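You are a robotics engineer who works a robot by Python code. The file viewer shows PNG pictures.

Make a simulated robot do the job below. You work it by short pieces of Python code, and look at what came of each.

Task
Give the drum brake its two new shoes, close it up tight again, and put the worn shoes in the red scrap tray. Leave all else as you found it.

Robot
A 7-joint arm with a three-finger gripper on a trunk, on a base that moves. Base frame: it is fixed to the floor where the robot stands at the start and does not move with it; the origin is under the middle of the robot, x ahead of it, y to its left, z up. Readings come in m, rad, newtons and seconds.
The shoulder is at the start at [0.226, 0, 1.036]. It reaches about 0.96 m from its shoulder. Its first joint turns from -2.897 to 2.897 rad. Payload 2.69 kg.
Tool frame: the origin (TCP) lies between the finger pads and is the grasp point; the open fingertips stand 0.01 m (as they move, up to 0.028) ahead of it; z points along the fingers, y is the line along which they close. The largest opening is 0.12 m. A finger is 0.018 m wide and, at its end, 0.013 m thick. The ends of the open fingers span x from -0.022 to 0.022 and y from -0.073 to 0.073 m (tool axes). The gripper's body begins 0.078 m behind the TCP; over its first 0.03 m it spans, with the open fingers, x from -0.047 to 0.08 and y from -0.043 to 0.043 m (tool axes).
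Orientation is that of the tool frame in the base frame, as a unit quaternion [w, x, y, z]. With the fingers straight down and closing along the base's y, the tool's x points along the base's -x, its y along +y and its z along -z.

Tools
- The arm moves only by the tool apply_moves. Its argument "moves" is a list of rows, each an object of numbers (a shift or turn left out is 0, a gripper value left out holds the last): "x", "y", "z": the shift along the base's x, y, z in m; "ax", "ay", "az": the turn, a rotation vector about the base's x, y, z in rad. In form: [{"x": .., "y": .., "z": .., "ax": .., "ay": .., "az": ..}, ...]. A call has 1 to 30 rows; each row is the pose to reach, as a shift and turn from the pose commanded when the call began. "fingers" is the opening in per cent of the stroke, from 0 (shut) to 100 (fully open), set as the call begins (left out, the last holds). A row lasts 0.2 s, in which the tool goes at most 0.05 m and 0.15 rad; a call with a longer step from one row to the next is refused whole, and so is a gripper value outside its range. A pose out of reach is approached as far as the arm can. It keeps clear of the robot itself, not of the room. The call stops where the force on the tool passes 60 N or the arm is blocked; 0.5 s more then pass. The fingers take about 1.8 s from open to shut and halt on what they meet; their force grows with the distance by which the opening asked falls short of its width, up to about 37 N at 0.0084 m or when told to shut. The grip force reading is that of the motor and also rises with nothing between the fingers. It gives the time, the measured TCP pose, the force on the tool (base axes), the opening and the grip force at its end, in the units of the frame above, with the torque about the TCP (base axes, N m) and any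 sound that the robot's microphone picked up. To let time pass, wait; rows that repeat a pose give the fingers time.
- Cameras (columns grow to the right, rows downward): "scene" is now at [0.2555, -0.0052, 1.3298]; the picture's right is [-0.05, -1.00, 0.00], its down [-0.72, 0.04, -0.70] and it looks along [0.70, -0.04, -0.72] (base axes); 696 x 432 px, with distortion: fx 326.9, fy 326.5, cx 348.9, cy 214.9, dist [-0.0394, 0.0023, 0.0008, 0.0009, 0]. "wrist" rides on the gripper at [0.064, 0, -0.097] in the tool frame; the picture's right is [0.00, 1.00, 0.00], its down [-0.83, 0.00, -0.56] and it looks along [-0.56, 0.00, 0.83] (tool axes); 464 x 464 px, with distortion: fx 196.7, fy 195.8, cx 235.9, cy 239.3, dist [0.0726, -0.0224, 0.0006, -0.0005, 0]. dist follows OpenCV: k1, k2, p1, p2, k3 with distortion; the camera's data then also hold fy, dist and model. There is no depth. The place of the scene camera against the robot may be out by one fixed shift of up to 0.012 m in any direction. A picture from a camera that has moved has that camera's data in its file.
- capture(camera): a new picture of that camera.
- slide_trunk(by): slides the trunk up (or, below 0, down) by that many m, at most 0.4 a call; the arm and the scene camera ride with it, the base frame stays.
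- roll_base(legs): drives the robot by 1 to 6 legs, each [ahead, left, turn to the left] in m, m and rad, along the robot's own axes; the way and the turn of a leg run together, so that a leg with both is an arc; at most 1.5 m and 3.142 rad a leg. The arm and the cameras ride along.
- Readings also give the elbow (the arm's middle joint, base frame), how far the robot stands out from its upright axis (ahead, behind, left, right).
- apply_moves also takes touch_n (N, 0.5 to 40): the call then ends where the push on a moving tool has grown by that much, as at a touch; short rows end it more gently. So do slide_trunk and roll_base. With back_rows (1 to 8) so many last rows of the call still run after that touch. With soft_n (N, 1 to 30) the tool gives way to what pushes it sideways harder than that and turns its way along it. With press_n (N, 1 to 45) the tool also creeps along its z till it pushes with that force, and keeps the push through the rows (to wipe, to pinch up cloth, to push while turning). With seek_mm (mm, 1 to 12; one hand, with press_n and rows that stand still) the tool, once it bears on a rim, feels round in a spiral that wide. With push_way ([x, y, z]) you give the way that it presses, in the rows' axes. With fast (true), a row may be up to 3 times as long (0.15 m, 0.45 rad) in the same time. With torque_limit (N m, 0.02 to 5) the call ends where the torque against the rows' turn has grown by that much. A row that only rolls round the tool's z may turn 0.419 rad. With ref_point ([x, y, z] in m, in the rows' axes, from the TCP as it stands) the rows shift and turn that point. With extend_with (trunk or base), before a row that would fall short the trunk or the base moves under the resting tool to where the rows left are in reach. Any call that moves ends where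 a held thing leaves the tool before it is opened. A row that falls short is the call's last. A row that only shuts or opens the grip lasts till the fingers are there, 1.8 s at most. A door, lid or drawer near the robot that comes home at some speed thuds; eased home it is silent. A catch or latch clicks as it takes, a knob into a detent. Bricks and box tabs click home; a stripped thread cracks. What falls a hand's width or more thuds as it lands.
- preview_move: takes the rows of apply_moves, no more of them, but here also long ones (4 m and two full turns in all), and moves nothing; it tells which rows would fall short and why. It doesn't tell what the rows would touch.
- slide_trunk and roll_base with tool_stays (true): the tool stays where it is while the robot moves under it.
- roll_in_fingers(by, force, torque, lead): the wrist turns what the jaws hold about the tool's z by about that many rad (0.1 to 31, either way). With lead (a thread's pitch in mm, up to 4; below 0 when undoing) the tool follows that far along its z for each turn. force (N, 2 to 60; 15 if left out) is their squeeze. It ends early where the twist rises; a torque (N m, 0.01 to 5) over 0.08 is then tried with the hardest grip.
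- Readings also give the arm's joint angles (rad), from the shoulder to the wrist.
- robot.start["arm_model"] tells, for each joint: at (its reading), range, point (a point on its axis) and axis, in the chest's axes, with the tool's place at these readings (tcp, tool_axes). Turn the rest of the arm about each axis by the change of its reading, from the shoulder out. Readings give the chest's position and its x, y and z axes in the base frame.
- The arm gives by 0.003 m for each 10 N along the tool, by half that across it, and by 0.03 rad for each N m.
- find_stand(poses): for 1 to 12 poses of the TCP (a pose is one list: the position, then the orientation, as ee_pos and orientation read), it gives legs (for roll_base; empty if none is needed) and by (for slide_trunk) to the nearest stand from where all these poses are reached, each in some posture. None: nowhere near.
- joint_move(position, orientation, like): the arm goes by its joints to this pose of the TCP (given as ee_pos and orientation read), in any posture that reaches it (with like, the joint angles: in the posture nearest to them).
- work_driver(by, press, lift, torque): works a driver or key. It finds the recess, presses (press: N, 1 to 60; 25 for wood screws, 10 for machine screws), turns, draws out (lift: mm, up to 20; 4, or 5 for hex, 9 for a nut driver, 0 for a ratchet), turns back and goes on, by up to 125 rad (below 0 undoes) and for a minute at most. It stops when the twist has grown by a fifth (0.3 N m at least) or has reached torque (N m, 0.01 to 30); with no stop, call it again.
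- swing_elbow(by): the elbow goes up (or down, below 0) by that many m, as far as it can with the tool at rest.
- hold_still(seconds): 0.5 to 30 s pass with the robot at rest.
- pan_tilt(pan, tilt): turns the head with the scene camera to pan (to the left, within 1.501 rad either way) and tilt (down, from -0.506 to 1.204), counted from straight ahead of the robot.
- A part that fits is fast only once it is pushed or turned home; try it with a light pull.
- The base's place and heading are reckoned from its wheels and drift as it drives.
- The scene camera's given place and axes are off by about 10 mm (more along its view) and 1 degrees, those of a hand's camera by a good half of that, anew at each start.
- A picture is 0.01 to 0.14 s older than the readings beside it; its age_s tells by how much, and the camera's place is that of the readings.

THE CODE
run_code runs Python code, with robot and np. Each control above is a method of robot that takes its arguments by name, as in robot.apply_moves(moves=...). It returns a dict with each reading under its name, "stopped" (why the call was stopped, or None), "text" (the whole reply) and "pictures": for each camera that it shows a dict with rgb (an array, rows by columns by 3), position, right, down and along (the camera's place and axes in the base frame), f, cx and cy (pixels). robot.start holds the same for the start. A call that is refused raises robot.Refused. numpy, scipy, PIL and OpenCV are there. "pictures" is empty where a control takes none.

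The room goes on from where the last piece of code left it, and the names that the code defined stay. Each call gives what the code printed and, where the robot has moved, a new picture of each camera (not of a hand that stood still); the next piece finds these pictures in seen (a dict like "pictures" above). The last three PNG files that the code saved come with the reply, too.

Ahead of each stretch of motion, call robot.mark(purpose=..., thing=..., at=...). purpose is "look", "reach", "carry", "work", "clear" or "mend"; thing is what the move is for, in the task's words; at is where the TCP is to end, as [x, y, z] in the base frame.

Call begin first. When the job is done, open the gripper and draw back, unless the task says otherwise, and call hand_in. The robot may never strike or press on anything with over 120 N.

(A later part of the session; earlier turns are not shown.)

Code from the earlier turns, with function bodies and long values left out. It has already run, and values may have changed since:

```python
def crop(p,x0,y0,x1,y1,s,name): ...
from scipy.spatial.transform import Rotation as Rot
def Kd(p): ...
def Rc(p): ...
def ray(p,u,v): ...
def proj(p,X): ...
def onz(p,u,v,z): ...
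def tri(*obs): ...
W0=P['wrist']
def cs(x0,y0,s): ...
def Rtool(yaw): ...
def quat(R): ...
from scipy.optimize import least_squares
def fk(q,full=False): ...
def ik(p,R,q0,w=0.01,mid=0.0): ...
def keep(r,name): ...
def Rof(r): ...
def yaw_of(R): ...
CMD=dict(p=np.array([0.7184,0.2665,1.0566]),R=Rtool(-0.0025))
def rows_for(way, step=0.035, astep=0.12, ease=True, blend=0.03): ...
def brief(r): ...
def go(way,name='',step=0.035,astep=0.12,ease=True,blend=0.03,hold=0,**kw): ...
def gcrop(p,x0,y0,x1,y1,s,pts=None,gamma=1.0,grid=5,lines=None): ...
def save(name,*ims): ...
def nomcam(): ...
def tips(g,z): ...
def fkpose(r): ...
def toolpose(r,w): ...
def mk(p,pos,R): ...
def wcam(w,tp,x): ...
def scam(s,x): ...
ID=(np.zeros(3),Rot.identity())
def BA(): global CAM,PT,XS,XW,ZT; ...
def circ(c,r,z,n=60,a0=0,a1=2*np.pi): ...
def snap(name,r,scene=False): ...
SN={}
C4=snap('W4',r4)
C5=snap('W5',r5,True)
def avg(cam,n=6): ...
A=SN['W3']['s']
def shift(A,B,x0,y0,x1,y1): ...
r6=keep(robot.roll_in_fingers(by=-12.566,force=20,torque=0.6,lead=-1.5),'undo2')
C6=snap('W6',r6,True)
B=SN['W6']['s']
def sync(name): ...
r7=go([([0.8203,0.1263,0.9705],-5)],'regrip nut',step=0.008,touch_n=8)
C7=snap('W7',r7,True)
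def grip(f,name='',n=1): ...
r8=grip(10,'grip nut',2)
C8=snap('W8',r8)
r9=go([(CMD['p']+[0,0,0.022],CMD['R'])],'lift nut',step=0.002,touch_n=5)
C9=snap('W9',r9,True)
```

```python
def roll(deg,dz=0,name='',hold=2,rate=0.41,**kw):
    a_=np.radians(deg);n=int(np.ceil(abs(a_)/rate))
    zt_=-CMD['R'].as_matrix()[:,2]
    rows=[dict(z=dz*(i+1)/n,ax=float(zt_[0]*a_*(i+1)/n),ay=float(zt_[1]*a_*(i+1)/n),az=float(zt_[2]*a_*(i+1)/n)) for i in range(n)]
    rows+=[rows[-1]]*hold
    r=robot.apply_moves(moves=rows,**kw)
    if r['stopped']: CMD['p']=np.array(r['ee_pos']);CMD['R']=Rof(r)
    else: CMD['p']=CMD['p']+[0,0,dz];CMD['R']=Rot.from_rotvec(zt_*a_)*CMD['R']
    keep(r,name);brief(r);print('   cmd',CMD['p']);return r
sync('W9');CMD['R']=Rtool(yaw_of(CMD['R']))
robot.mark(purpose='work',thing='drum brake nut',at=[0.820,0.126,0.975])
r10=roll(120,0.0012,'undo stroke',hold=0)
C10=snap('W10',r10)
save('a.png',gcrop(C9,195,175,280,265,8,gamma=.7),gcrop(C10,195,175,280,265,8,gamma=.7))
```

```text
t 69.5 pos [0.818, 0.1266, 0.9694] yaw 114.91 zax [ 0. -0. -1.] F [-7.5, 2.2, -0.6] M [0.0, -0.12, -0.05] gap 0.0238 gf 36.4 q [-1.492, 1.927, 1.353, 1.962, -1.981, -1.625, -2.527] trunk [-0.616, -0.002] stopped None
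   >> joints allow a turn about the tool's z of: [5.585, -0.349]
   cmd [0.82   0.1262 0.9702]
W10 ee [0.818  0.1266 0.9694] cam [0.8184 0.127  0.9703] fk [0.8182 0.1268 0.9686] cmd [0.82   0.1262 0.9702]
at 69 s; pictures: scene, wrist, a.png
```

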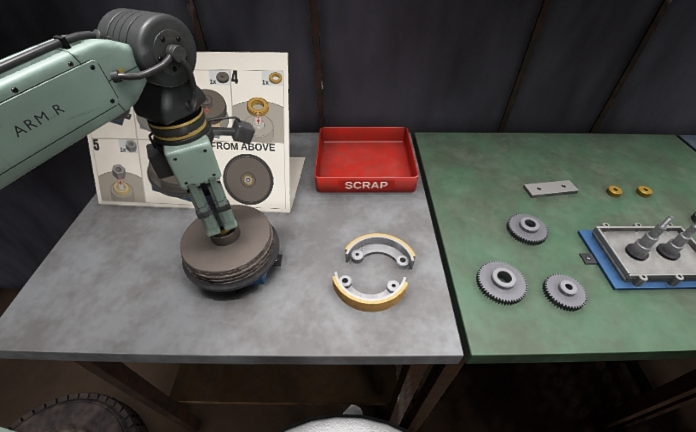

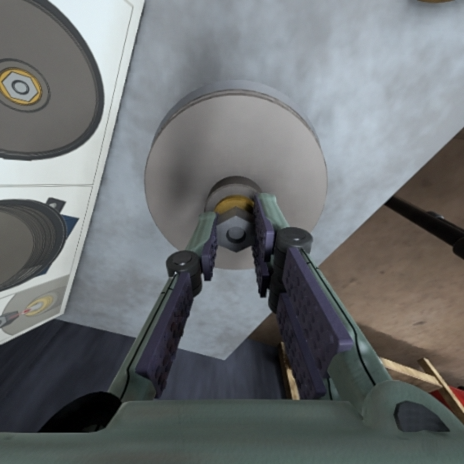

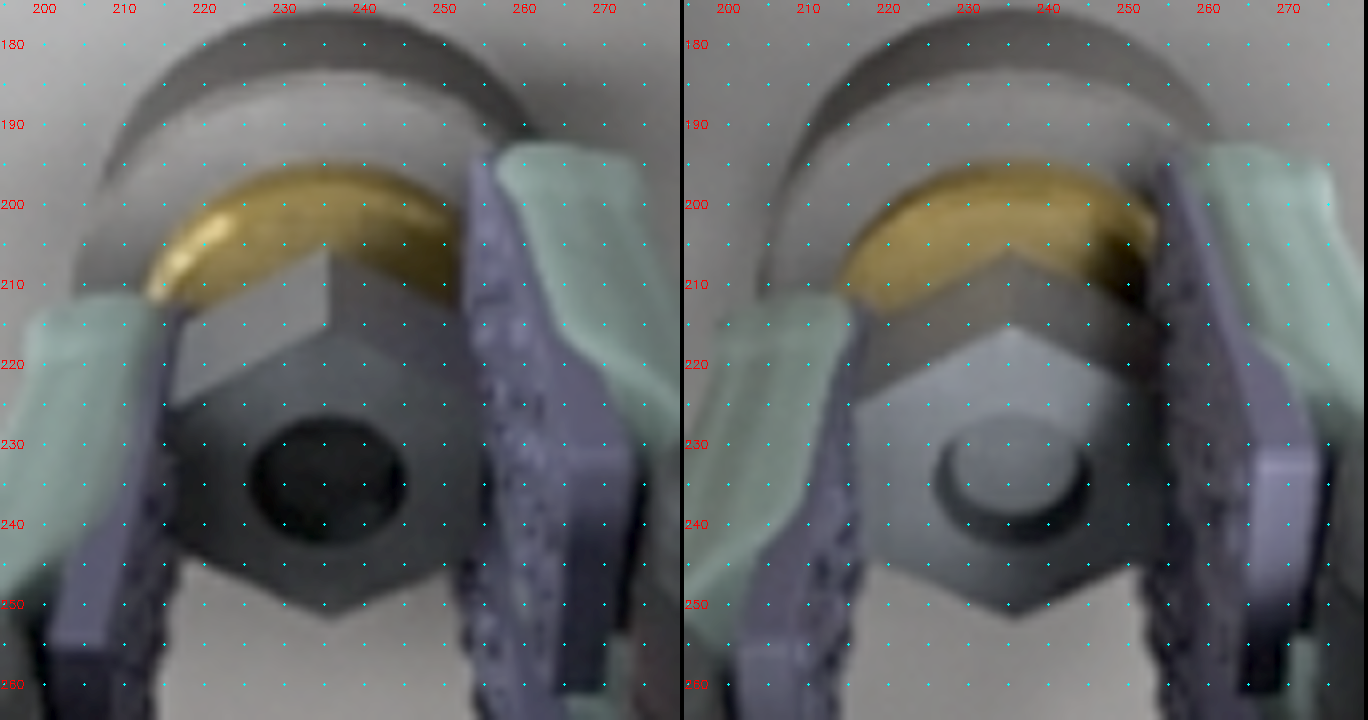

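```python
def stroke(deg,d=(0,0,0),fingers=None,name='',hold=0,rate=0.41,quiet=False,**kw):
    a_=np.radians(deg);n=int(np.ceil(abs(a_)/rate));d=np.array(d,float)
    rows=[dict(x=d[0]*(i+1)/n,y=d[1]*(i+1)/n,z=d[2]*(i+1)/n,az=a_*(i+1)/n) for i in range(n)]
    rows+=[rows[-1]]*hold
    if fingers is not None: rows=[{}]+rows;kw['fingers']=fingers
    r=robot.apply_moves(moves=rows,**kw)
    if r['stopped']: CMD['p']=np.array(r['ee_pos']);CMD['R']=Rof(r)
    else: CMD['p']=CMD['p']+d;CMD['R']=Rot.from_euler('z',a_)*CMD['R']
    keep(r,name)
    print(name,'t',r['time'],r['ee_pos'],'cmd',CMD['p'],'yaw %.1f'%np.degrees(yaw_of(Rof(r))),'F',r['contact_force'],r.get('mean force'),'M',r['moment'],'gap',r['finger_gap'],r['gripper_force'],'q7',r['joint angles'][6],r['stopped'],r.get('sound',''))
    return r
robot.mark(purpose='work',thing='drum brake nut',at=[0.820,0.126,0.975])
r=stroke(-300,(-.00065,-.00015,0),28,'back')
if not r['stopped']:
    r=stroke(300,(0,0,.0025),10,'undo',hold=2,torque_limit=0.6)
    print(r['text'])
C11=snap('W11',r)
save('a.png',gcrop(C10,195,175,280,265,8,gamma=.7),gcrop(C11,195,175,280,265,8,gamma=.7))
```

```text
back t 73.8 [0.8183, 0.1256, 0.973] cmd [0.8193 0.1261 0.9702] yaw 174.8 F [0.3, 0.0, -0.4] None M [0.02, 0.03, -0.01] gap 0.0341 0.0 q7 2.644 None 
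undo t 77.9 [0.8192, 0.126, 0.9755] cmd [0.8193 0.1261 0.9727] yaw 115.0 F [0.4, 0.6, -0.4] [-0.55, 0.21, -0.72] M [-0.02, 0.02, -0.04] gap 0.0239 37.1 q7 -2.522 None 
time: 77.9
ee_pos: [0.8192, 0.126, 0.9755]
orientation: [-0.001, 0.843, -0.537, 0.0]
contact_force: [0.4, 0.6, -0.4]
mean force: [-0.55, 0.21, -0.72]
moment: [-0.02, 0.02, -0.04]
finger_gap: 0.0239
gripper_force: 37.1
joint angles: [-1.494, 1.948, 1.351, 1.955, -2.002, -1.62, -2.522]
elbow: [0.487, 0.2744, 1.1772]
joints allow a turn about the tool's z of: [5.585, -0.175]
trunk travel left (down, up): [-0.616, -0.003]
robot x, y, heading: [0.2025, -0.0541, -0.004]
stands out: [0.664, 0.306, 0.404, 0.306]
chest position: [0.3298, -0.0528, 1.0377]
chest axes: [[1.0, -0.0028, 0.0], [0.0028, 1.0, 0.0], [0.0, 0.0, 1.0]]
head pan, tilt: [-0.052, 0.799]
W11 ee [0.8192 0.126  0.9755] cam [0.8194 0.1257 0.9751] fk [0.8183 0.1254 0.9747] cmd [0.8193 0.1261 0.9727]
at 78 s; pictures: scene, wrist, a.png
```

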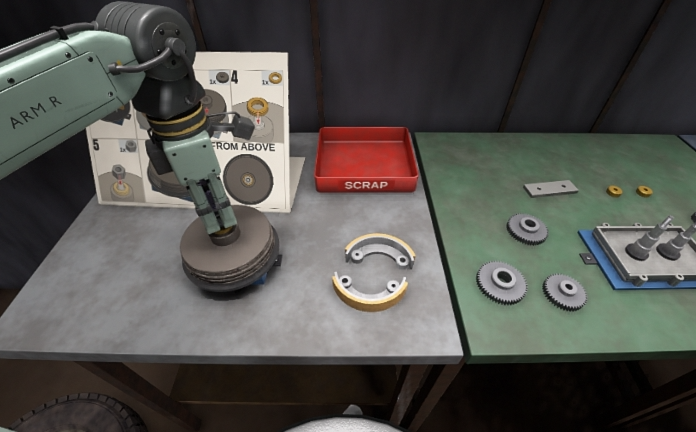

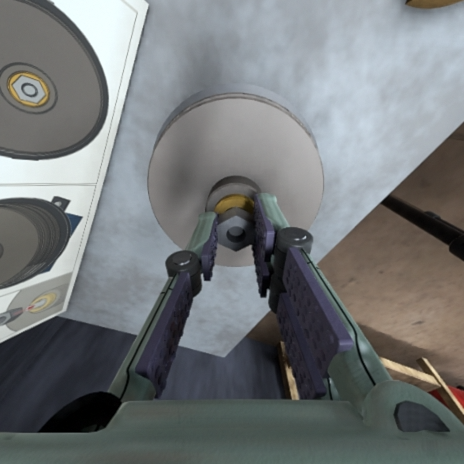

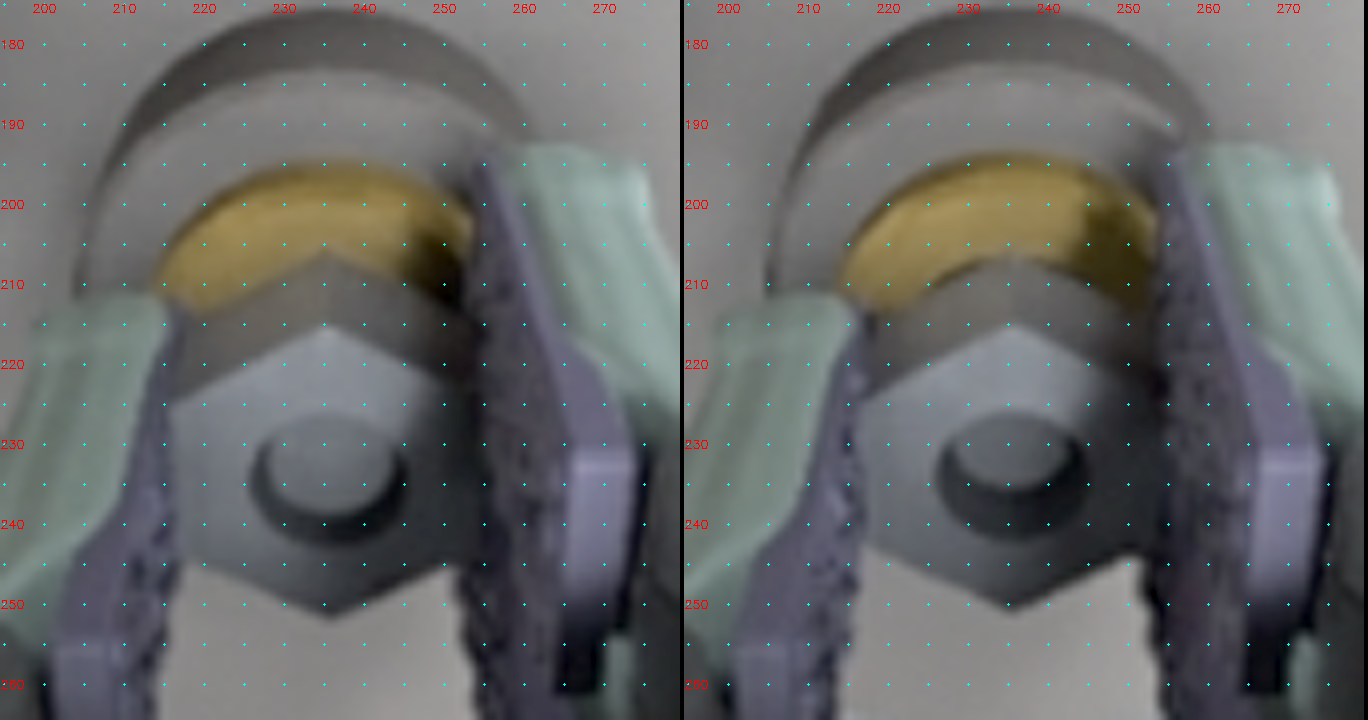

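```python
sync('W11');CMD['R']=Rtool(yaw_of(CMD['R']))
robot.mark(purpose='carry',thing='drum brake nut',at=[0.819,0.126,0.997])
r=go([(CMD['p']+[0,0,0.02],CMD['R'])],'lift nut',step=0.003,touch_n=5)
C12=snap('W12',r,True)
save('a.png',gcrop(C11,195,175,280,265,8,gamma=.7),gcrop(C12,195,175,280,265,8,gamma=.7))
save('b.png',gcrop(SN['W12']['s'],185,180,255,250,14,gamma=.7))
```

```text
t 79.9 pos [0.8178, 0.1255, 0.997] yaw 114.91 zax [ 0.001  0.002 -1.   ] F [-0.5, 0.8, 0.1] M [0.01, -0.03, 0.0] gap 0.0239 gf 37.1 q [-1.492, 1.967, 1.318, 1.927, -2.03, -1.653, -2.513] trunk [-0.616, -0.003] stopped None
   >> joints allow a turn about the tool's z of: [5.585, 0.0]
   meas-cmd [-1.1686 -0.207   1.8881]
W12 ee [0.8178 0.1255 0.997 ] cam [0.8188 0.1257 0.9957] fk [0.8183 0.1254 0.9944] cmd [0.819  0.1257 0.9951]
at 80 s; pictures: scene, wrist, a.png, b.png
```

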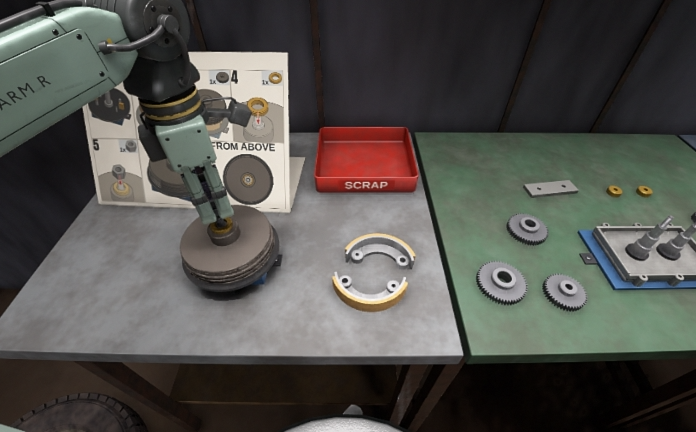

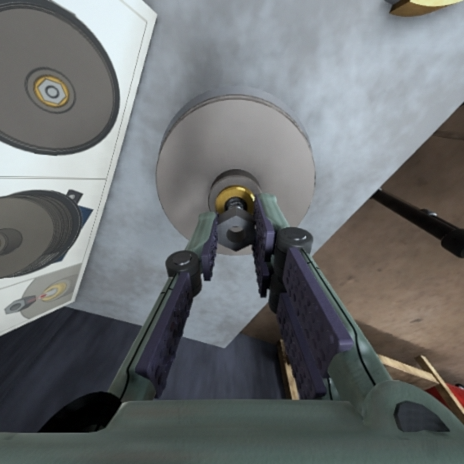

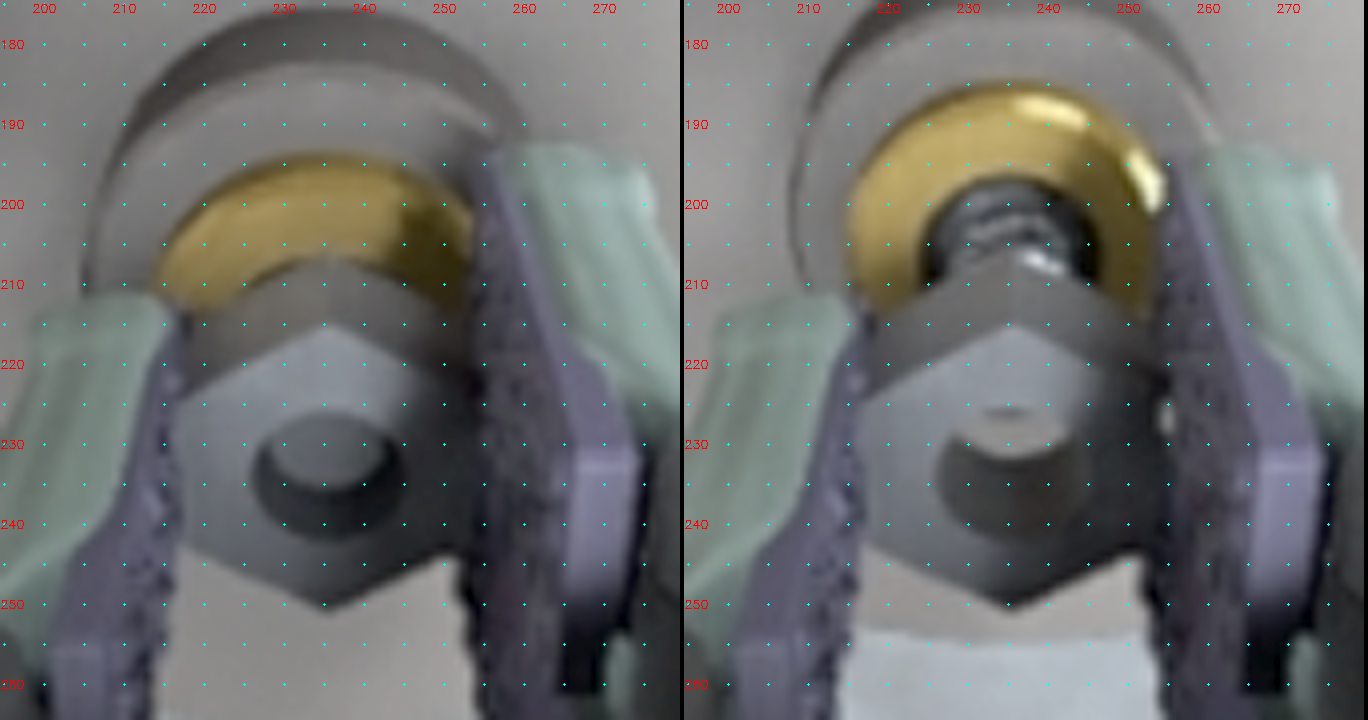

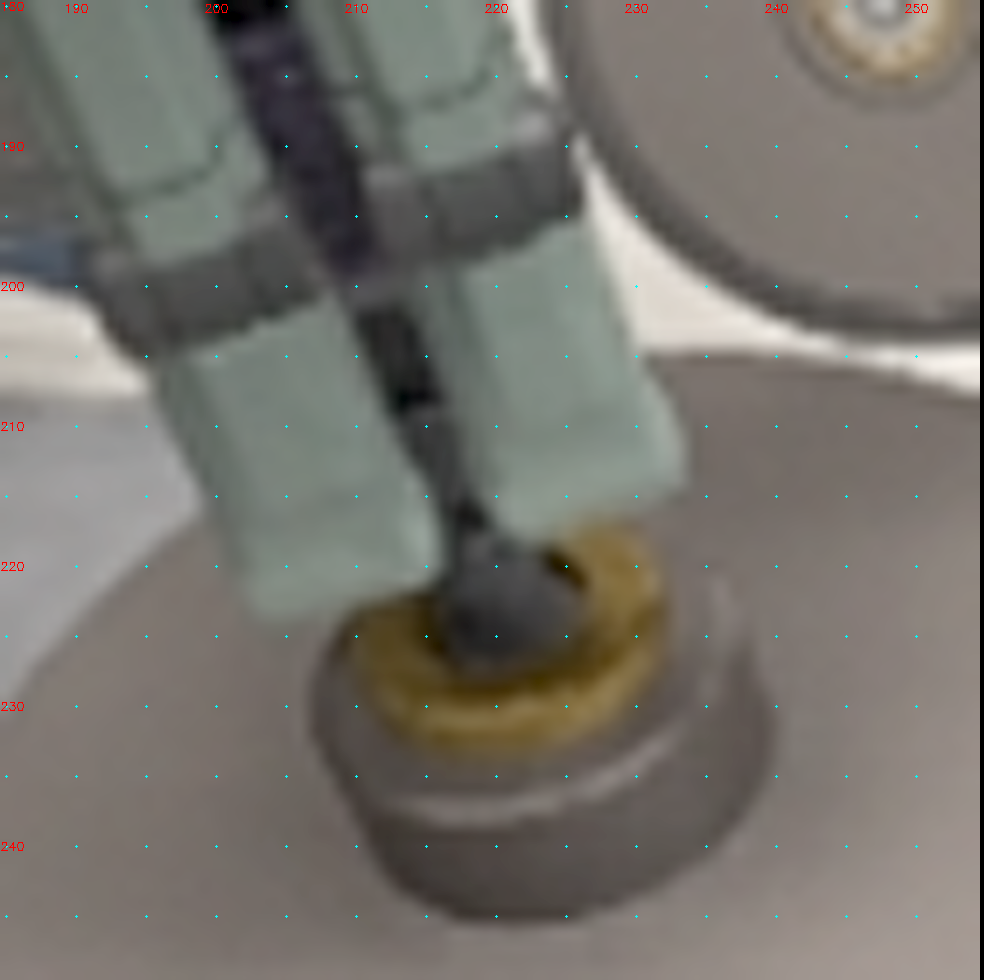

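```python
TC=wcam(W0,ID,XW)
def hexfit(uv,idx,R=0.024/np.sqrt(3)):
    def f(x):
        t=x[3]+np.radians(60)*np.array(idx)
        return (proj(TC,np.c_[x[0]+R*np.cos(t),x[1]+R*np.sin(t),np.full(len(t),x[2])])-uv).ravel()
    s=least_squares(f,[0,0,.015,0],x_scale=.001);return s.x,s.fun.round(1)
print(hexfit([(235.4,214.8),(235.3,251.2),(217.2,242.6),(253.3,243),(216.2,225)],[0,3,4,2,5]))
print('W7',hexfit([(235.7,215),(235.8,251.8),(217.5,243.3),(254.3,243),(215.7,225.3)],[0,3,4,2,5]))
NUTP=np.array([0.718,0.215])
robot.mark(purpose='carry',thing='drum brake nut',at=[*NUTP,0.864])
r=go([([0.80,0.142,1.0],100),([*NUTP,0.985],20),([*NUTP,0.878],-5)],'carry nut',astep=0.145)
r=go([([*NUTP,0.856],-5)],'set nut',step=0.003,touch_n=3,ease=False)
C13=snap('W13',r,True)
save('a.png',gcrop(C12,195,175,280,265,8,gamma=.7),gcrop(C13,195,175,280,265,8,gamma=.7))
```

```text
(array([-0.0007, -0.0003,  0.0151,  0.0024]), array([-0. ,  0.1, -0. , -0. ,  0.1,  0.2, -0. , -0. ,  0. , -0.3]))
W7 (array([ 0.0004, -0.    ,  0.0129, -0.0123]), array([-0.3, -0.2,  0.1, -0. , -0. ,  0.2, -0.1,  0.2,  0.3, -0.2]))
t 83.5 pos [0.7174, 0.2158, 0.8774] yaw -4.82 zax [-0.004  0.004 -1.   ] F [0.0, -0.4, -0.3] M [0.01, 0.01, 0.01] gap 0.0239 gf 37.3 q [-1.843, 1.684, 1.421, 2.162, -1.747, -1.635, -0.251] trunk [-0.616, -0.003] stopped None
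   >> joints allow a turn about the tool's z of: [3.142, -2.793]
   meas-cmd [-0.6  0.8 -0.6]
t 85.1 pos [0.7177, 0.2162, 0.8684] yaw -4.59 zax [-0.002  0.002 -1.   ] F [-0.1, -0.1, -0.1] M [-0.02, 0.04, 0.03] gap 0.0239 gf 37.2 q [-1.845, 1.672, 1.436, 2.169, -1.73, -1.628, -0.257] trunk [-0.615, -0.002] stopped stopped in row 6: the force on the tool changed by as much as was asked; the commanded pose now lies on the row's line, as far along as the tool got
   >> joints allow a turn about the tool's z of: [3.142, -2.793]
   >> stopped in row 6: the force on the tool changed by as much as was asked; the commanded pose now lies on the row's line, as far along as the tool got
   meas-cmd [0. 0. 0.]
W13 ee [0.7177 0.2162 0.8684] cam [0.7174 0.216  0.869 ] fk [0.7172 0.215  0.8678] cmd [0.7177 0.2162 0.8684]
at 85 s; pictures: scene, wrist, a.png
```

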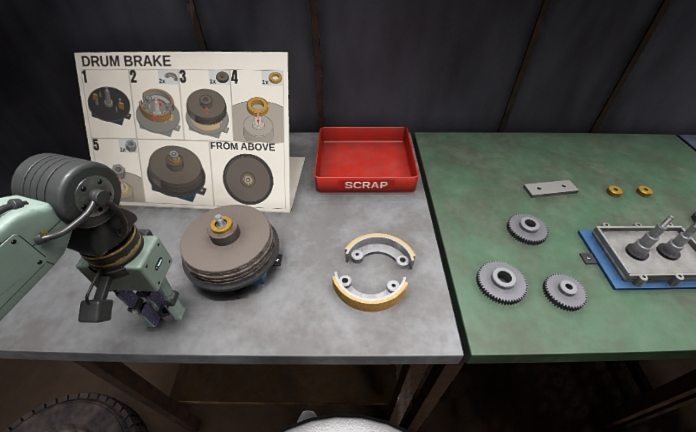

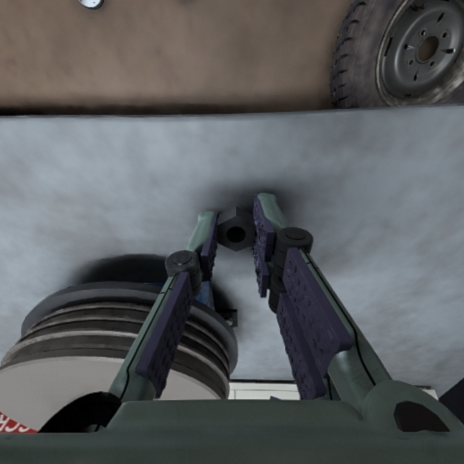

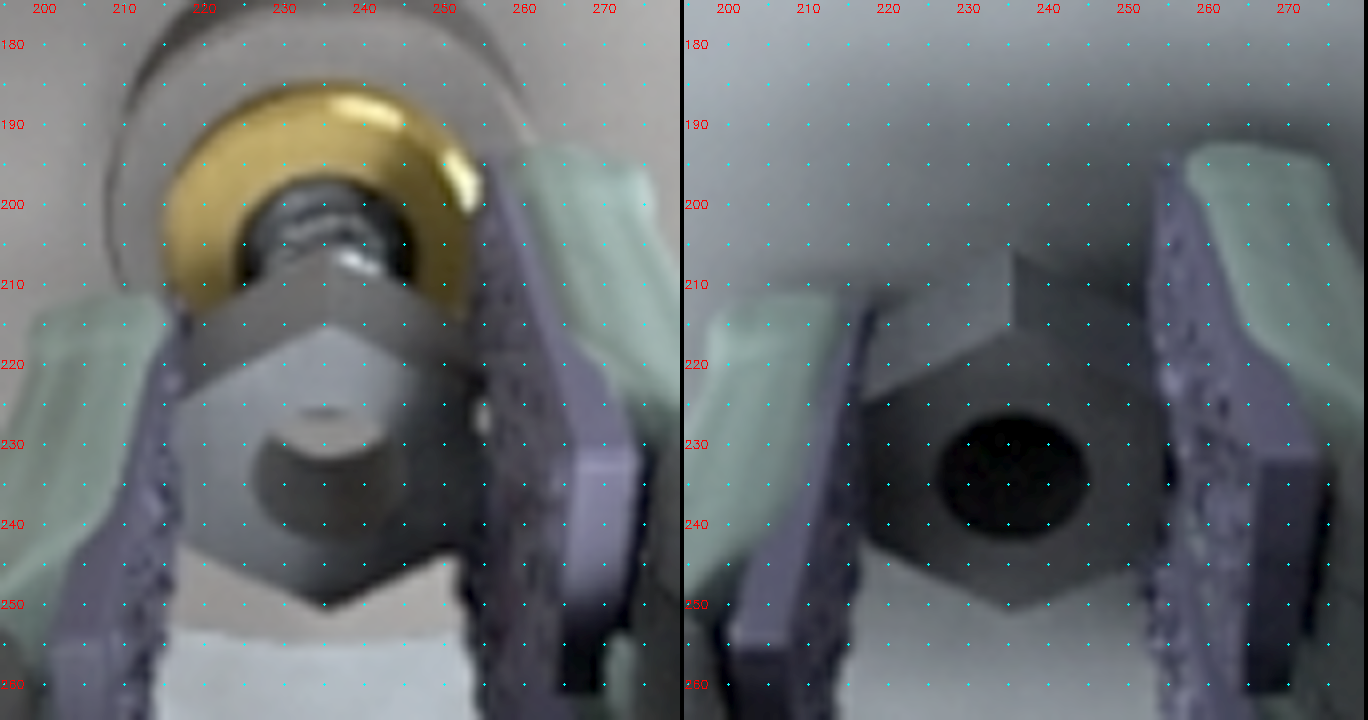

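```python
sync('W13');CMD['R']=Rtool(yaw_of(CMD['R']));NUT_SET=CMD['p'].copy();NUT_YAW=np.degrees(yaw_of(CMD['R']))
AX=np.array([0.8194,0.1260])
robot.mark(purpose='clear',thing='drum brake nut',at=[*NUTP,0.99])
r=grip(33,'release nut');C14=snap('W14',r)
robot.mark(purpose='reach',thing='drum brake washer',at=[*AX,0.9605])
r=go([([*NUT_SET[:2],1.0],-5),([*AX,1.005],-5),([*AX,0.985],-5)],'to washer',fingers=36,blend=0.04)
C15=snap('W15',r,True)
cl=[(0.017,0.9375),(0.009,0.9387),(0.0055,0.9527),(0.0235,0.9295),(0.0725,0.909)]
save('a.png',gcrop(C14,195,175,280,265,8,gamma=.7),gcrop(C15,195,165,280,255,8,gamma=.7,lines=[proj(C15,circ(AX,*q)) for q in cl]))
S13=SN['W13']['s']
save('b.png',gcrop(S13,200,205,245,250,14,gamma=.7),gcrop(S13,200,205,245,250,14,gamma=.7,lines=[proj(S13,circ(AX,*q)) for q in cl]))
```

```text
t 85.9 pos [0.7169, 0.2155, 0.8705] yaw -5.16 zax [-0.002  0.004 -1.   ] F [0.1, -0.3, 0.0] M [-0.01, 0.01, 0.05] gap 0.0393 gf 0.1 q [-1.845, 1.672, 1.433, 2.169, -1.73, -1.63, -0.248] trunk [-0.615, -0.002] stopped None
   >> mean force: [-0.25, -0.14, 0.08]
   >> joints allow a turn about the tool's z of: [3.142, -2.793]
W14 ee [0.7169 0.2155 0.8705] cam [0.7179 0.2155 0.8699] fk [0.7174 0.2153 0.8689] cmd [0.7175 0.2157 0.8684]
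t 88.2 pos [0.8206, 0.1258, 0.9876] yaw -5.16 zax [-0.004  0.004 -1.   ] F [0.6, -0.5, -0.2] M [0.0, 0.02, 0.01] gap 0.0431 gf 0.1 q [-1.471, 1.902, 1.299, 1.932, -1.979, -1.7, -0.445] trunk [-0.615, -0.002] stopped None
   >> joints allow a turn about the tool's z of: [3.491, -0.524]
   meas-cmd [ 1.2 -0.2  2.6]
W15 ee [0.8206 0.1258 0.9876] cam [0.8198 0.1252 0.9876] fk [0.8193 0.1263 0.9861] cmd [0.8194 0.126  0.985 ]
at 88 s; pictures: scene, wrist, a.png, b.png
```

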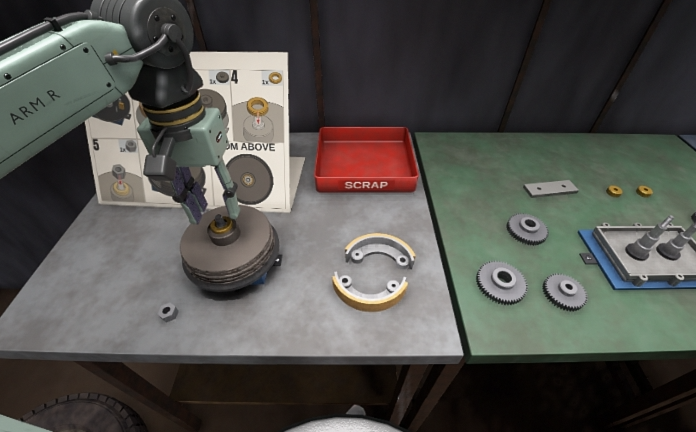

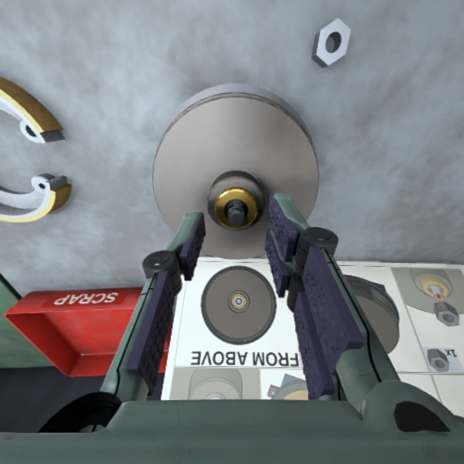

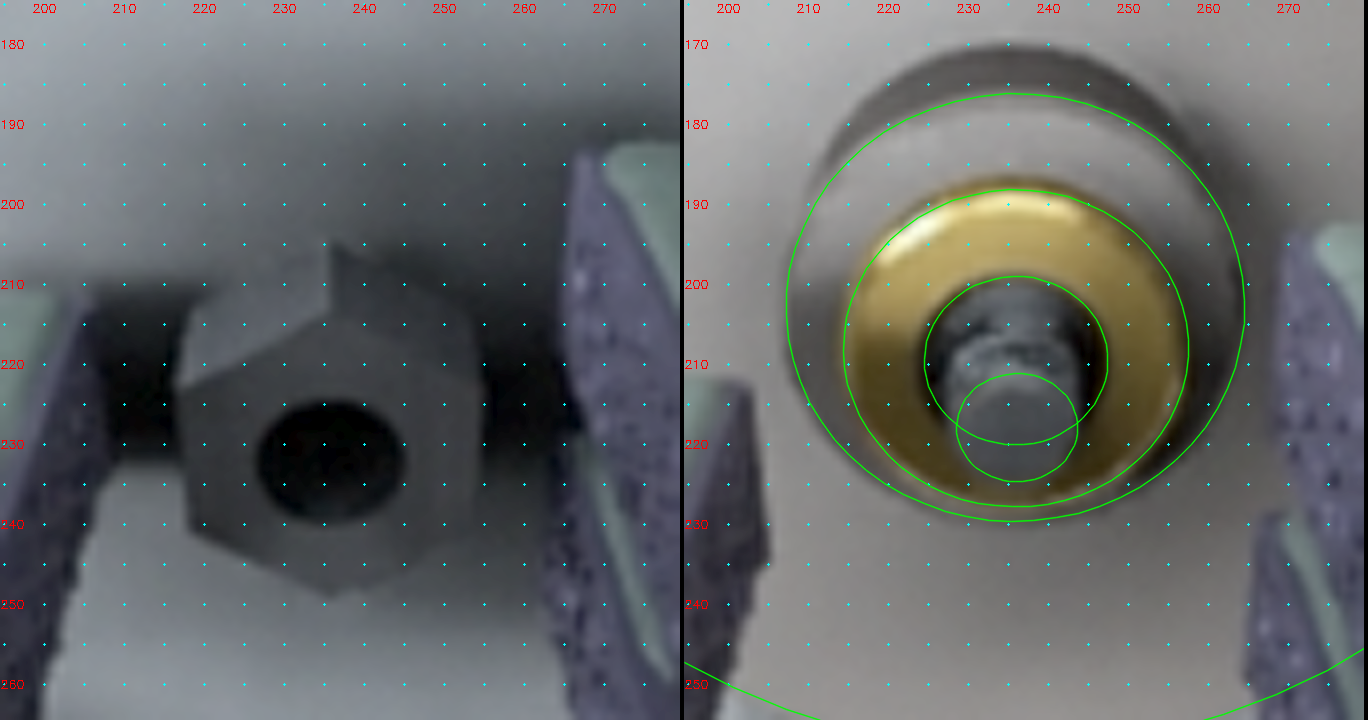

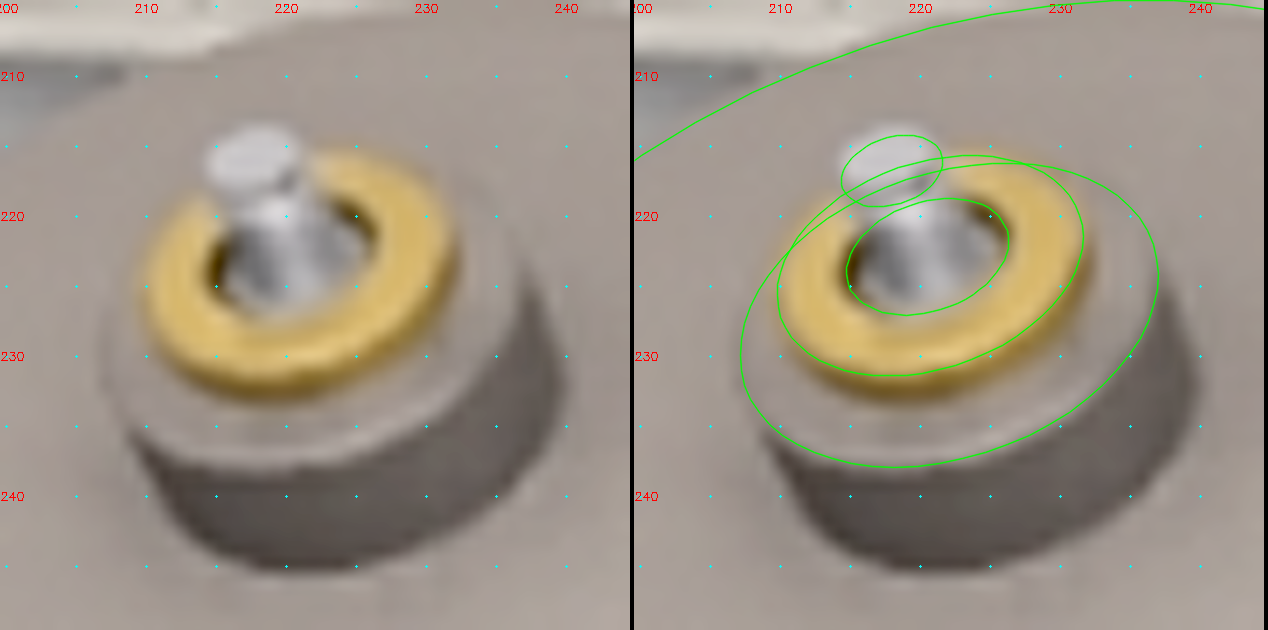

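```python
def upr(name): sync(name);CMD['R']=Rtool(yaw_of(CMD['R']))
sync('W15')
robot.mark(purpose='reach',thing='drum brake washer',at=[*AX,0.9605])
r=go([([*AX,0.9603],-5)],'at washer',step=0.005,touch_n=3)
C16=snap('W16',r)
if r['stopped']:
    print('touched')
else:
    r=grip(22,'grip washer')
C17=snap('W17',r,True)
save('a.png',gcrop(C16,195,175,280,265,8,gamma=.7),gcrop(C17,195,175,280,265,8,gamma=.7))
save('b.png',gcrop(SN['W17']['s'],185,190,255,255,14,gamma=.7))
```

```text
t 89.9 pos [0.8187, 0.1262, 0.96] yaw -5.16 zax [ 0.006 -0.006 -1.   ] F [0.7, 0.7, 1.0] M [0.07, 0.03, -0.04] gap 0.0431 gf 0.1 q [-1.478, 1.857, 1.333, 1.972, -1.93, -1.662, -0.457] trunk [-0.615, -0.002] stopped None
   >> joints allow a turn about the tool's z of: [3.491, -0.698]
   meas-cmd [-0.7  0.2 -0.3]
W16 ee [0.8187 0.1262 0.96  ] cam [0.8197 0.1272 0.9591] fk [0.8196 0.1257 0.9591] cmd [0.8194 0.126  0.9603]
t 91.0 pos [0.8185, 0.1257, 0.9603] yaw -5.27 zax [ 0.006 -0.004 -1.   ] F [0.0, 0.9, 3.9] M [0.0, 0.0, 0.01] gap 0.0331 gf 21.5 q [-1.478, 1.859, 1.332, 1.974, -1.929, -1.662, -0.461] trunk [-0.615, -0.002] stopped None
   >> mean force: [0.04, 0.82, 1.51]
   >> joints allow a turn about the tool's z of: [3.491, -0.698]
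W17 ee [0.8185 0.1257 0.9603] cam [0.8198 0.1257 0.9598] fk [0.8194 0.1256 0.9598] cmd [0.8194 0.126  0.9603]
at 91 s; pictures: scene, wrist, a.png, b.png
```

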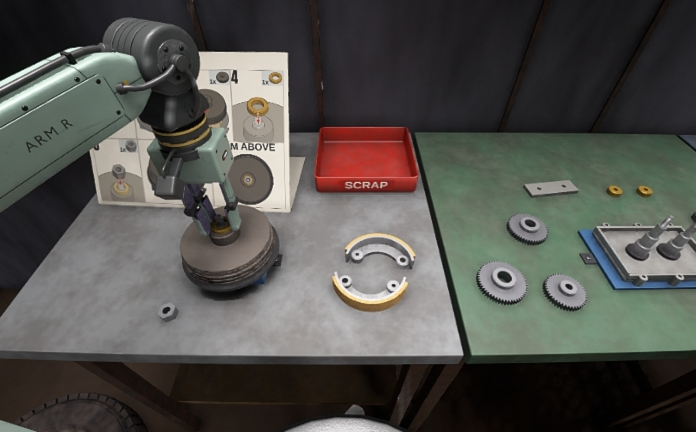

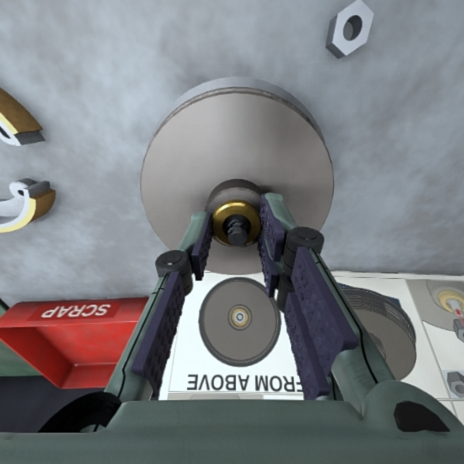

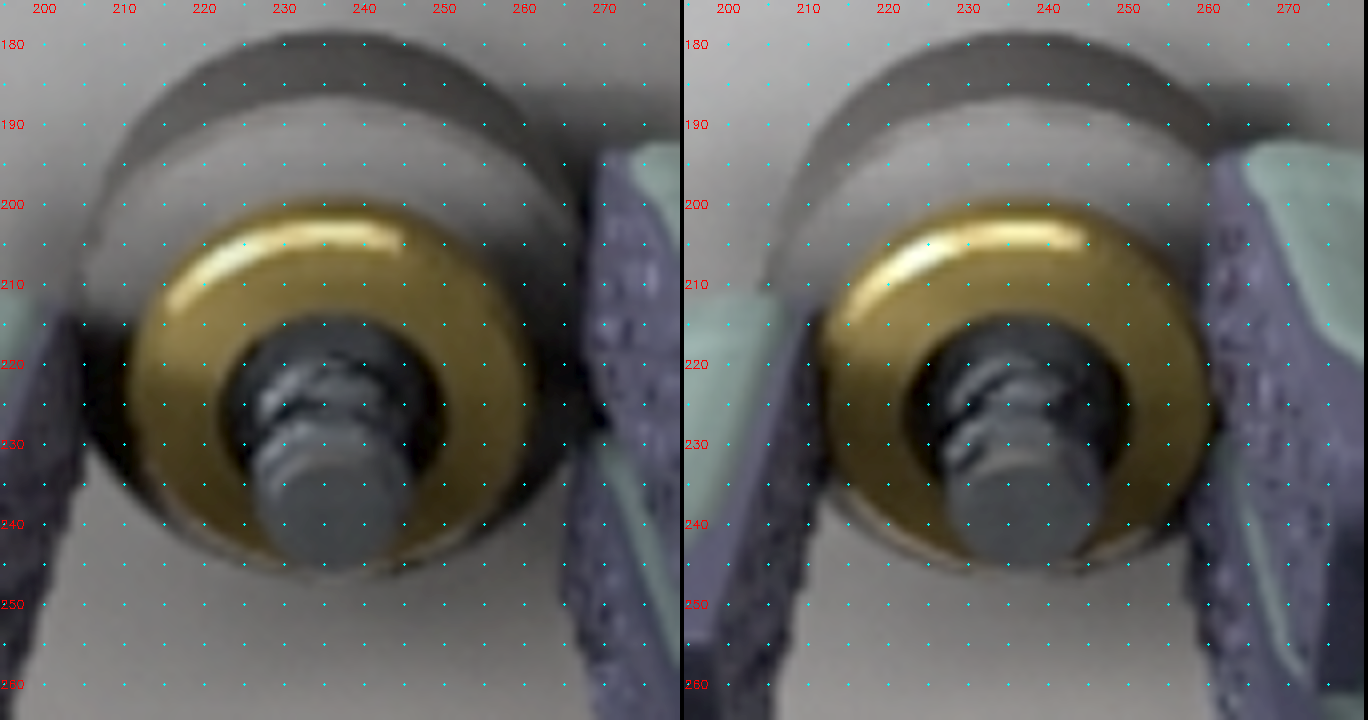

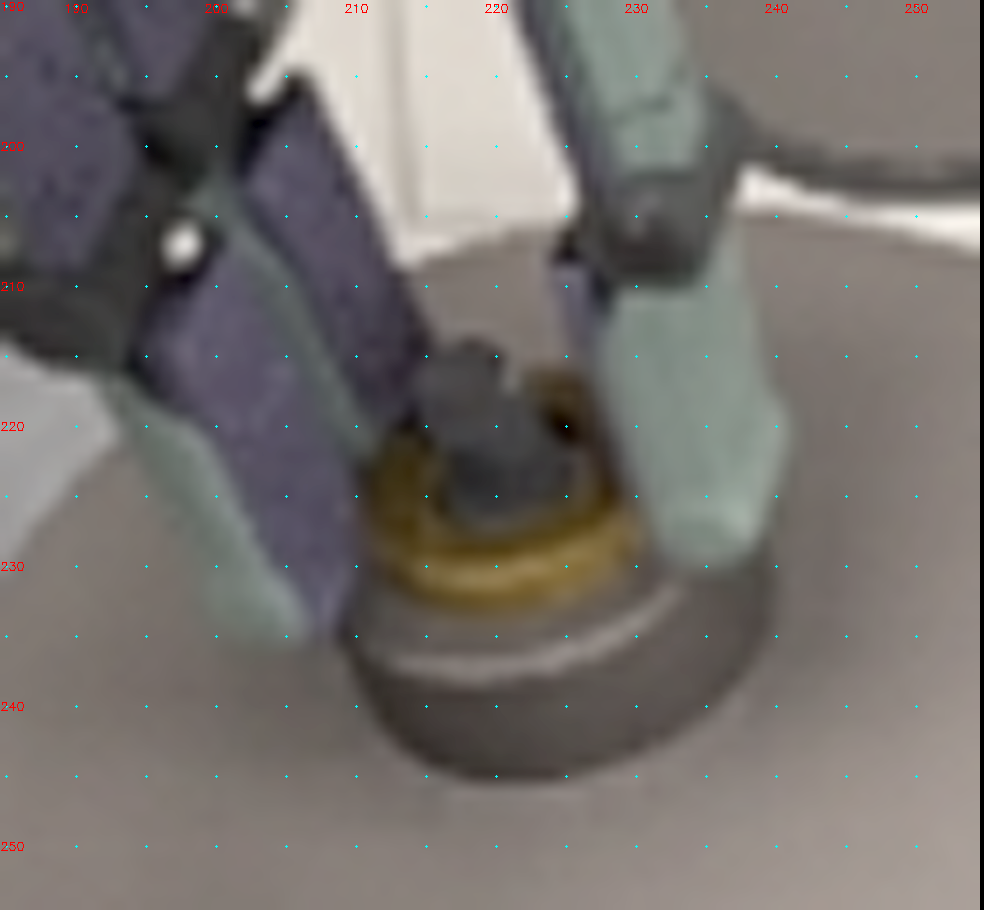

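```python
WASHP=np.array([0.72,0.28])
robot.mark(purpose='carry',thing='drum brake washer',at=[*WASHP,0.8685])
r=go([([*AX,0.99],-5)],'lift washer',step=0.005,touch_n=10)
C18=snap('W18',r)
if not r['stopped'] and r['finger_gap']>0.031:
    r=go([([*AX,1.005],-5),([*WASHP,0.99],-5),([*WASHP,0.877],-5)],'carry washer')
    r=go([([*WASHP,0.862],-5)],'set washer',step=0.003,touch_n=3,ease=False)
C19=snap('W19',r,True)
save('a.png',gcrop(C18,195,175,280,265,8,gamma=.7),gcrop(C19,195,175,280,265,8,gamma=.7))
```

```text
t 92.8 pos [0.8186, 0.1254, 0.9896] yaw -5.27 zax [ 0.006 -0.006 -1.   ] F [0.2, -0.9, 0.3] M [-0.04, 0.0, -0.05] gap 0.0331 gf 22.3 q [-1.478, 1.899, 1.283, 1.937, -1.983, -1.7, -0.447] trunk [-0.615, -0.002] stopped None
   >> joints allow a turn about the tool's z of: [3.491, -0.349]
   meas-cmd [-0.8 -0.6 -0.4]
W18 ee [0.8186 0.1254 0.9896] cam [0.8183 0.1252 0.9902] fk [0.8183 0.1248 0.9897] cmd [0.8194 0.126  0.99  ]
t 95.4 pos [0.7189, 0.2799, 0.8757] yaw -5.27 zax [ 0.006 -0.006 -1.   ] F [0.0, 0.2, -0.6] M [-0.02, 0.02, 0.0] gap 0.0331 gf 21.4 q [-1.881, 1.717, 1.47, 2.007, -1.749, -1.593, -0.049] trunk [-0.615, -0.002] stopped None
   >> joints allow a turn about the tool's z of: [2.967, -2.793]
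   meas-cmd [-1.1 -0.1 -1.3]
t 96.8 pos [0.7186, 0.2802, 0.8691] yaw -5.27 zax [ 0.006 -0.006 -1.   ] F [0.3, 0.1, -0.2] M [-0.01, -0.01, 0.01] gap 0.0331 gf 21.2 q [-1.878, 1.705, 1.478, 2.011, -1.735, -1.59, -0.052] trunk [-0.615, -0.002] stopped stopped in row 5: the force on the tool changed by as much as was asked; the commanded pose now lies on the row's line, as far along as the tool got
   >> joints allow a turn about the tool's z of: [2.967, -2.967]
   >> stopped in row 5: the force on the tool changed by as much as was asked; the commanded pose now lies on the row's line, as far along as the tool got
   meas-cmd [0. 0. 0.]
W19 ee [0.7186 0.2802 0.8691] cam [0.719  0.2807 0.8685] fk [0.719  0.2791 0.8682] cmd [0.7186 0.2802 0.8691]
at 97 s; pictures: scene, wrist, a.png
```

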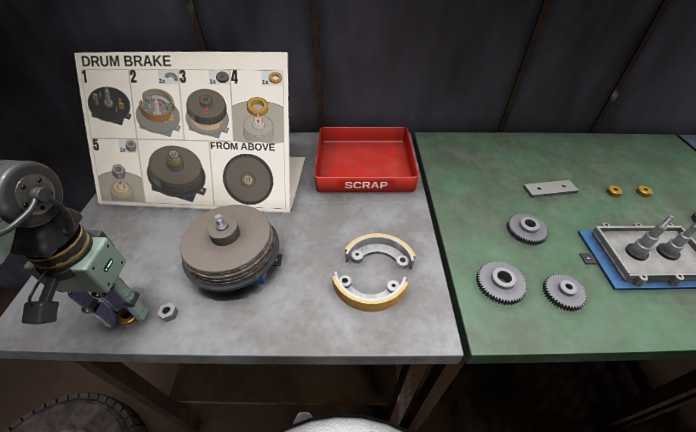

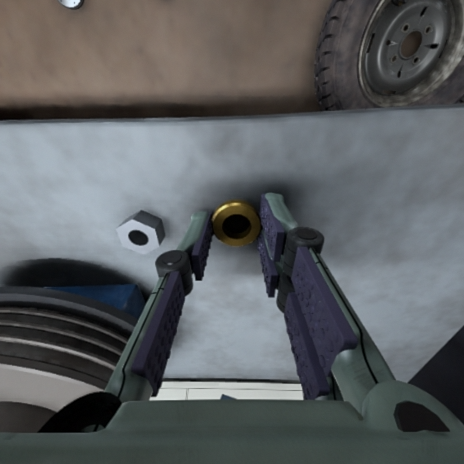

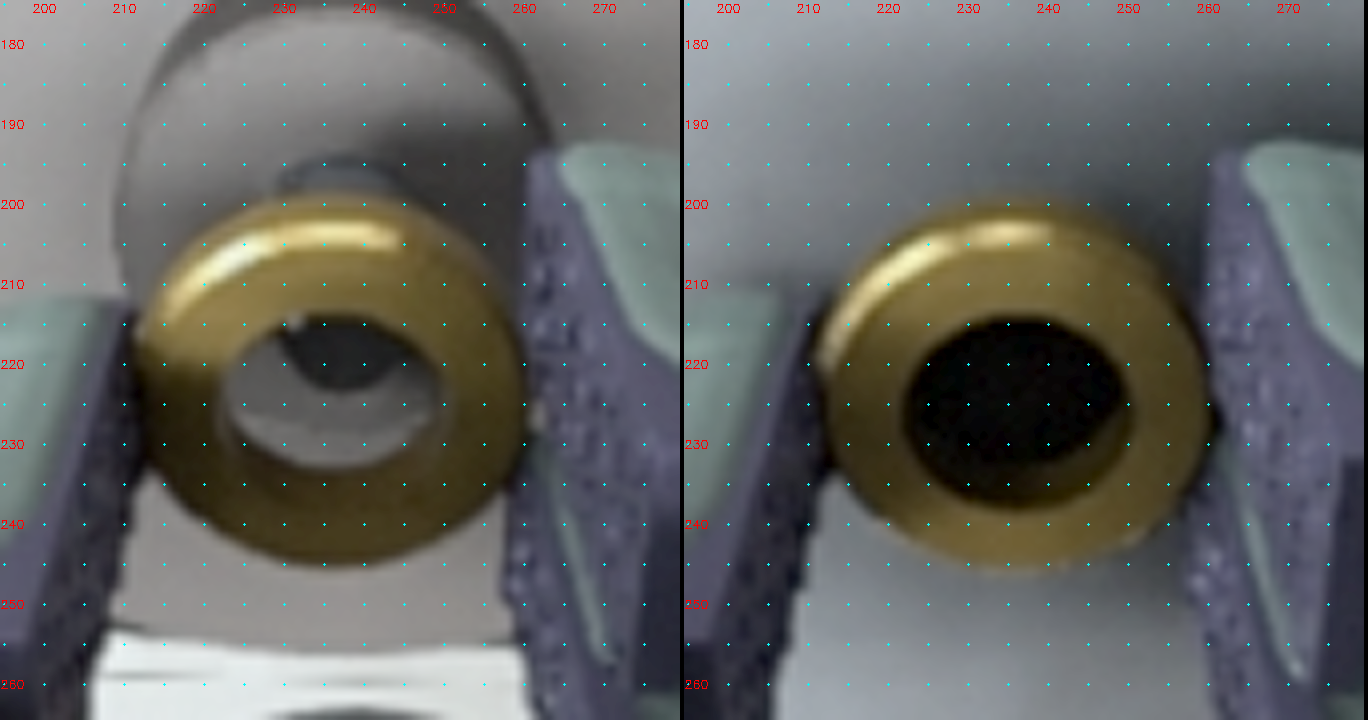

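```python
def hsync(name,k=0.6):
    sync(name);Ru=Rtool(yaw_of(CMD['R']));CMD['R']=Rot.from_rotvec(k*(CMD['R']*Ru.inv()).as_rotvec())*Ru
hsync('W19');WASH_SET=CMD['p'].copy()
robot.mark(purpose='clear',thing='drum brake washer',at=[*WASHP,0.99])
r=grip(37,'release washer');C20=snap('W20',r)
robot.mark(purpose='reach',thing='brake drum',at=[*AX,0.941])
r=go([([*WASH_SET[:2],1.0],-5),([*AX,1.005],-5),([*AX,0.968],-5)],'to drum',fingers=50,blend=0.04)
C21=snap('W21',r)
r=go([([*AX,0.941],-5)],'at drum',step=0.005,touch_n=3,ease=False)
C22=snap('W22',r,True)
save('a.png',gcrop(C21,185,165,290,275,6,gamma=.7),gcrop(C22,185,165,290,275,6,gamma=.7,pts=proj(TC,[[0,0,0.941-0.9325],[0,0,0.941-0.954]])))
```

```text
t 97.5 pos [0.7191, 0.2801, 0.8708] yaw -5.27 zax [ 0.006 -0.006 -1.   ] F [0.2, 0.4, -0.6] M [-0.02, -0.01, 0.03] gap 0.0442 gf 0.1 q [-1.878, 1.707, 1.477, 2.009, -1.737, -1.592, -0.052] trunk [-0.615, -0.002] stopped None
   >> mean force: [0.07, 0.21, 0.27]
   >> joints allow a turn about the tool's z of: [2.967, -2.967]
W20 ee [0.7191 0.2801 0.8708] cam [0.7194 0.2793 0.8697] fk [0.7187 0.2798 0.8693] cmd [0.7189 0.28   0.8686]
t 100.0 pos [0.8218, 0.125, 0.9687] yaw -5.27 zax [ 0.  0. -1.] F [0.9, -0.1, -0.2] M [0.01, 0.02, -0.01] gap 0.0606 gf 0.1 q [-1.484, 1.932, 1.358, 1.951, -1.986, -1.621, -0.429] trunk [-0.615, -0.002] stopped None
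   >> joints allow a turn about the tool's z of: [3.491, -0.175]
   meas-cmd [ 2.4 -1.   0.7]
W21 ee [0.8218 0.125  0.9687] cam [0.8214 0.1265 0.969 ] fk [0.8218 0.1259 0.9689] cmd [0.8194 0.126  0.968 ]
t 101.6 pos [0.8196, 0.1258, 0.9435] yaw -5.27 zax [-0.    -0.002 -1.   ] F [-0.2, 0.1, 0.2] M [-0.02, 0.01, -0.03] gap 0.0606 gf 0.2 q [-1.487, 1.906, 1.407, 1.986, -1.946, -1.578, -0.44] trunk [-0.615, -0.002] stopped None
   >> joints allow a turn about the tool's z of: [3.491, -0.524]
   meas-cmd [ 0.2 -0.2  2.5]
W22 ee [0.8196 0.1258 0.9435] cam [0.8213 0.1263 0.9437] fk [0.8204 0.126  0.9419] cmd [0.8194 0.126  0.941 ]
at 102 s; pictures: scene, wrist, a.png
```

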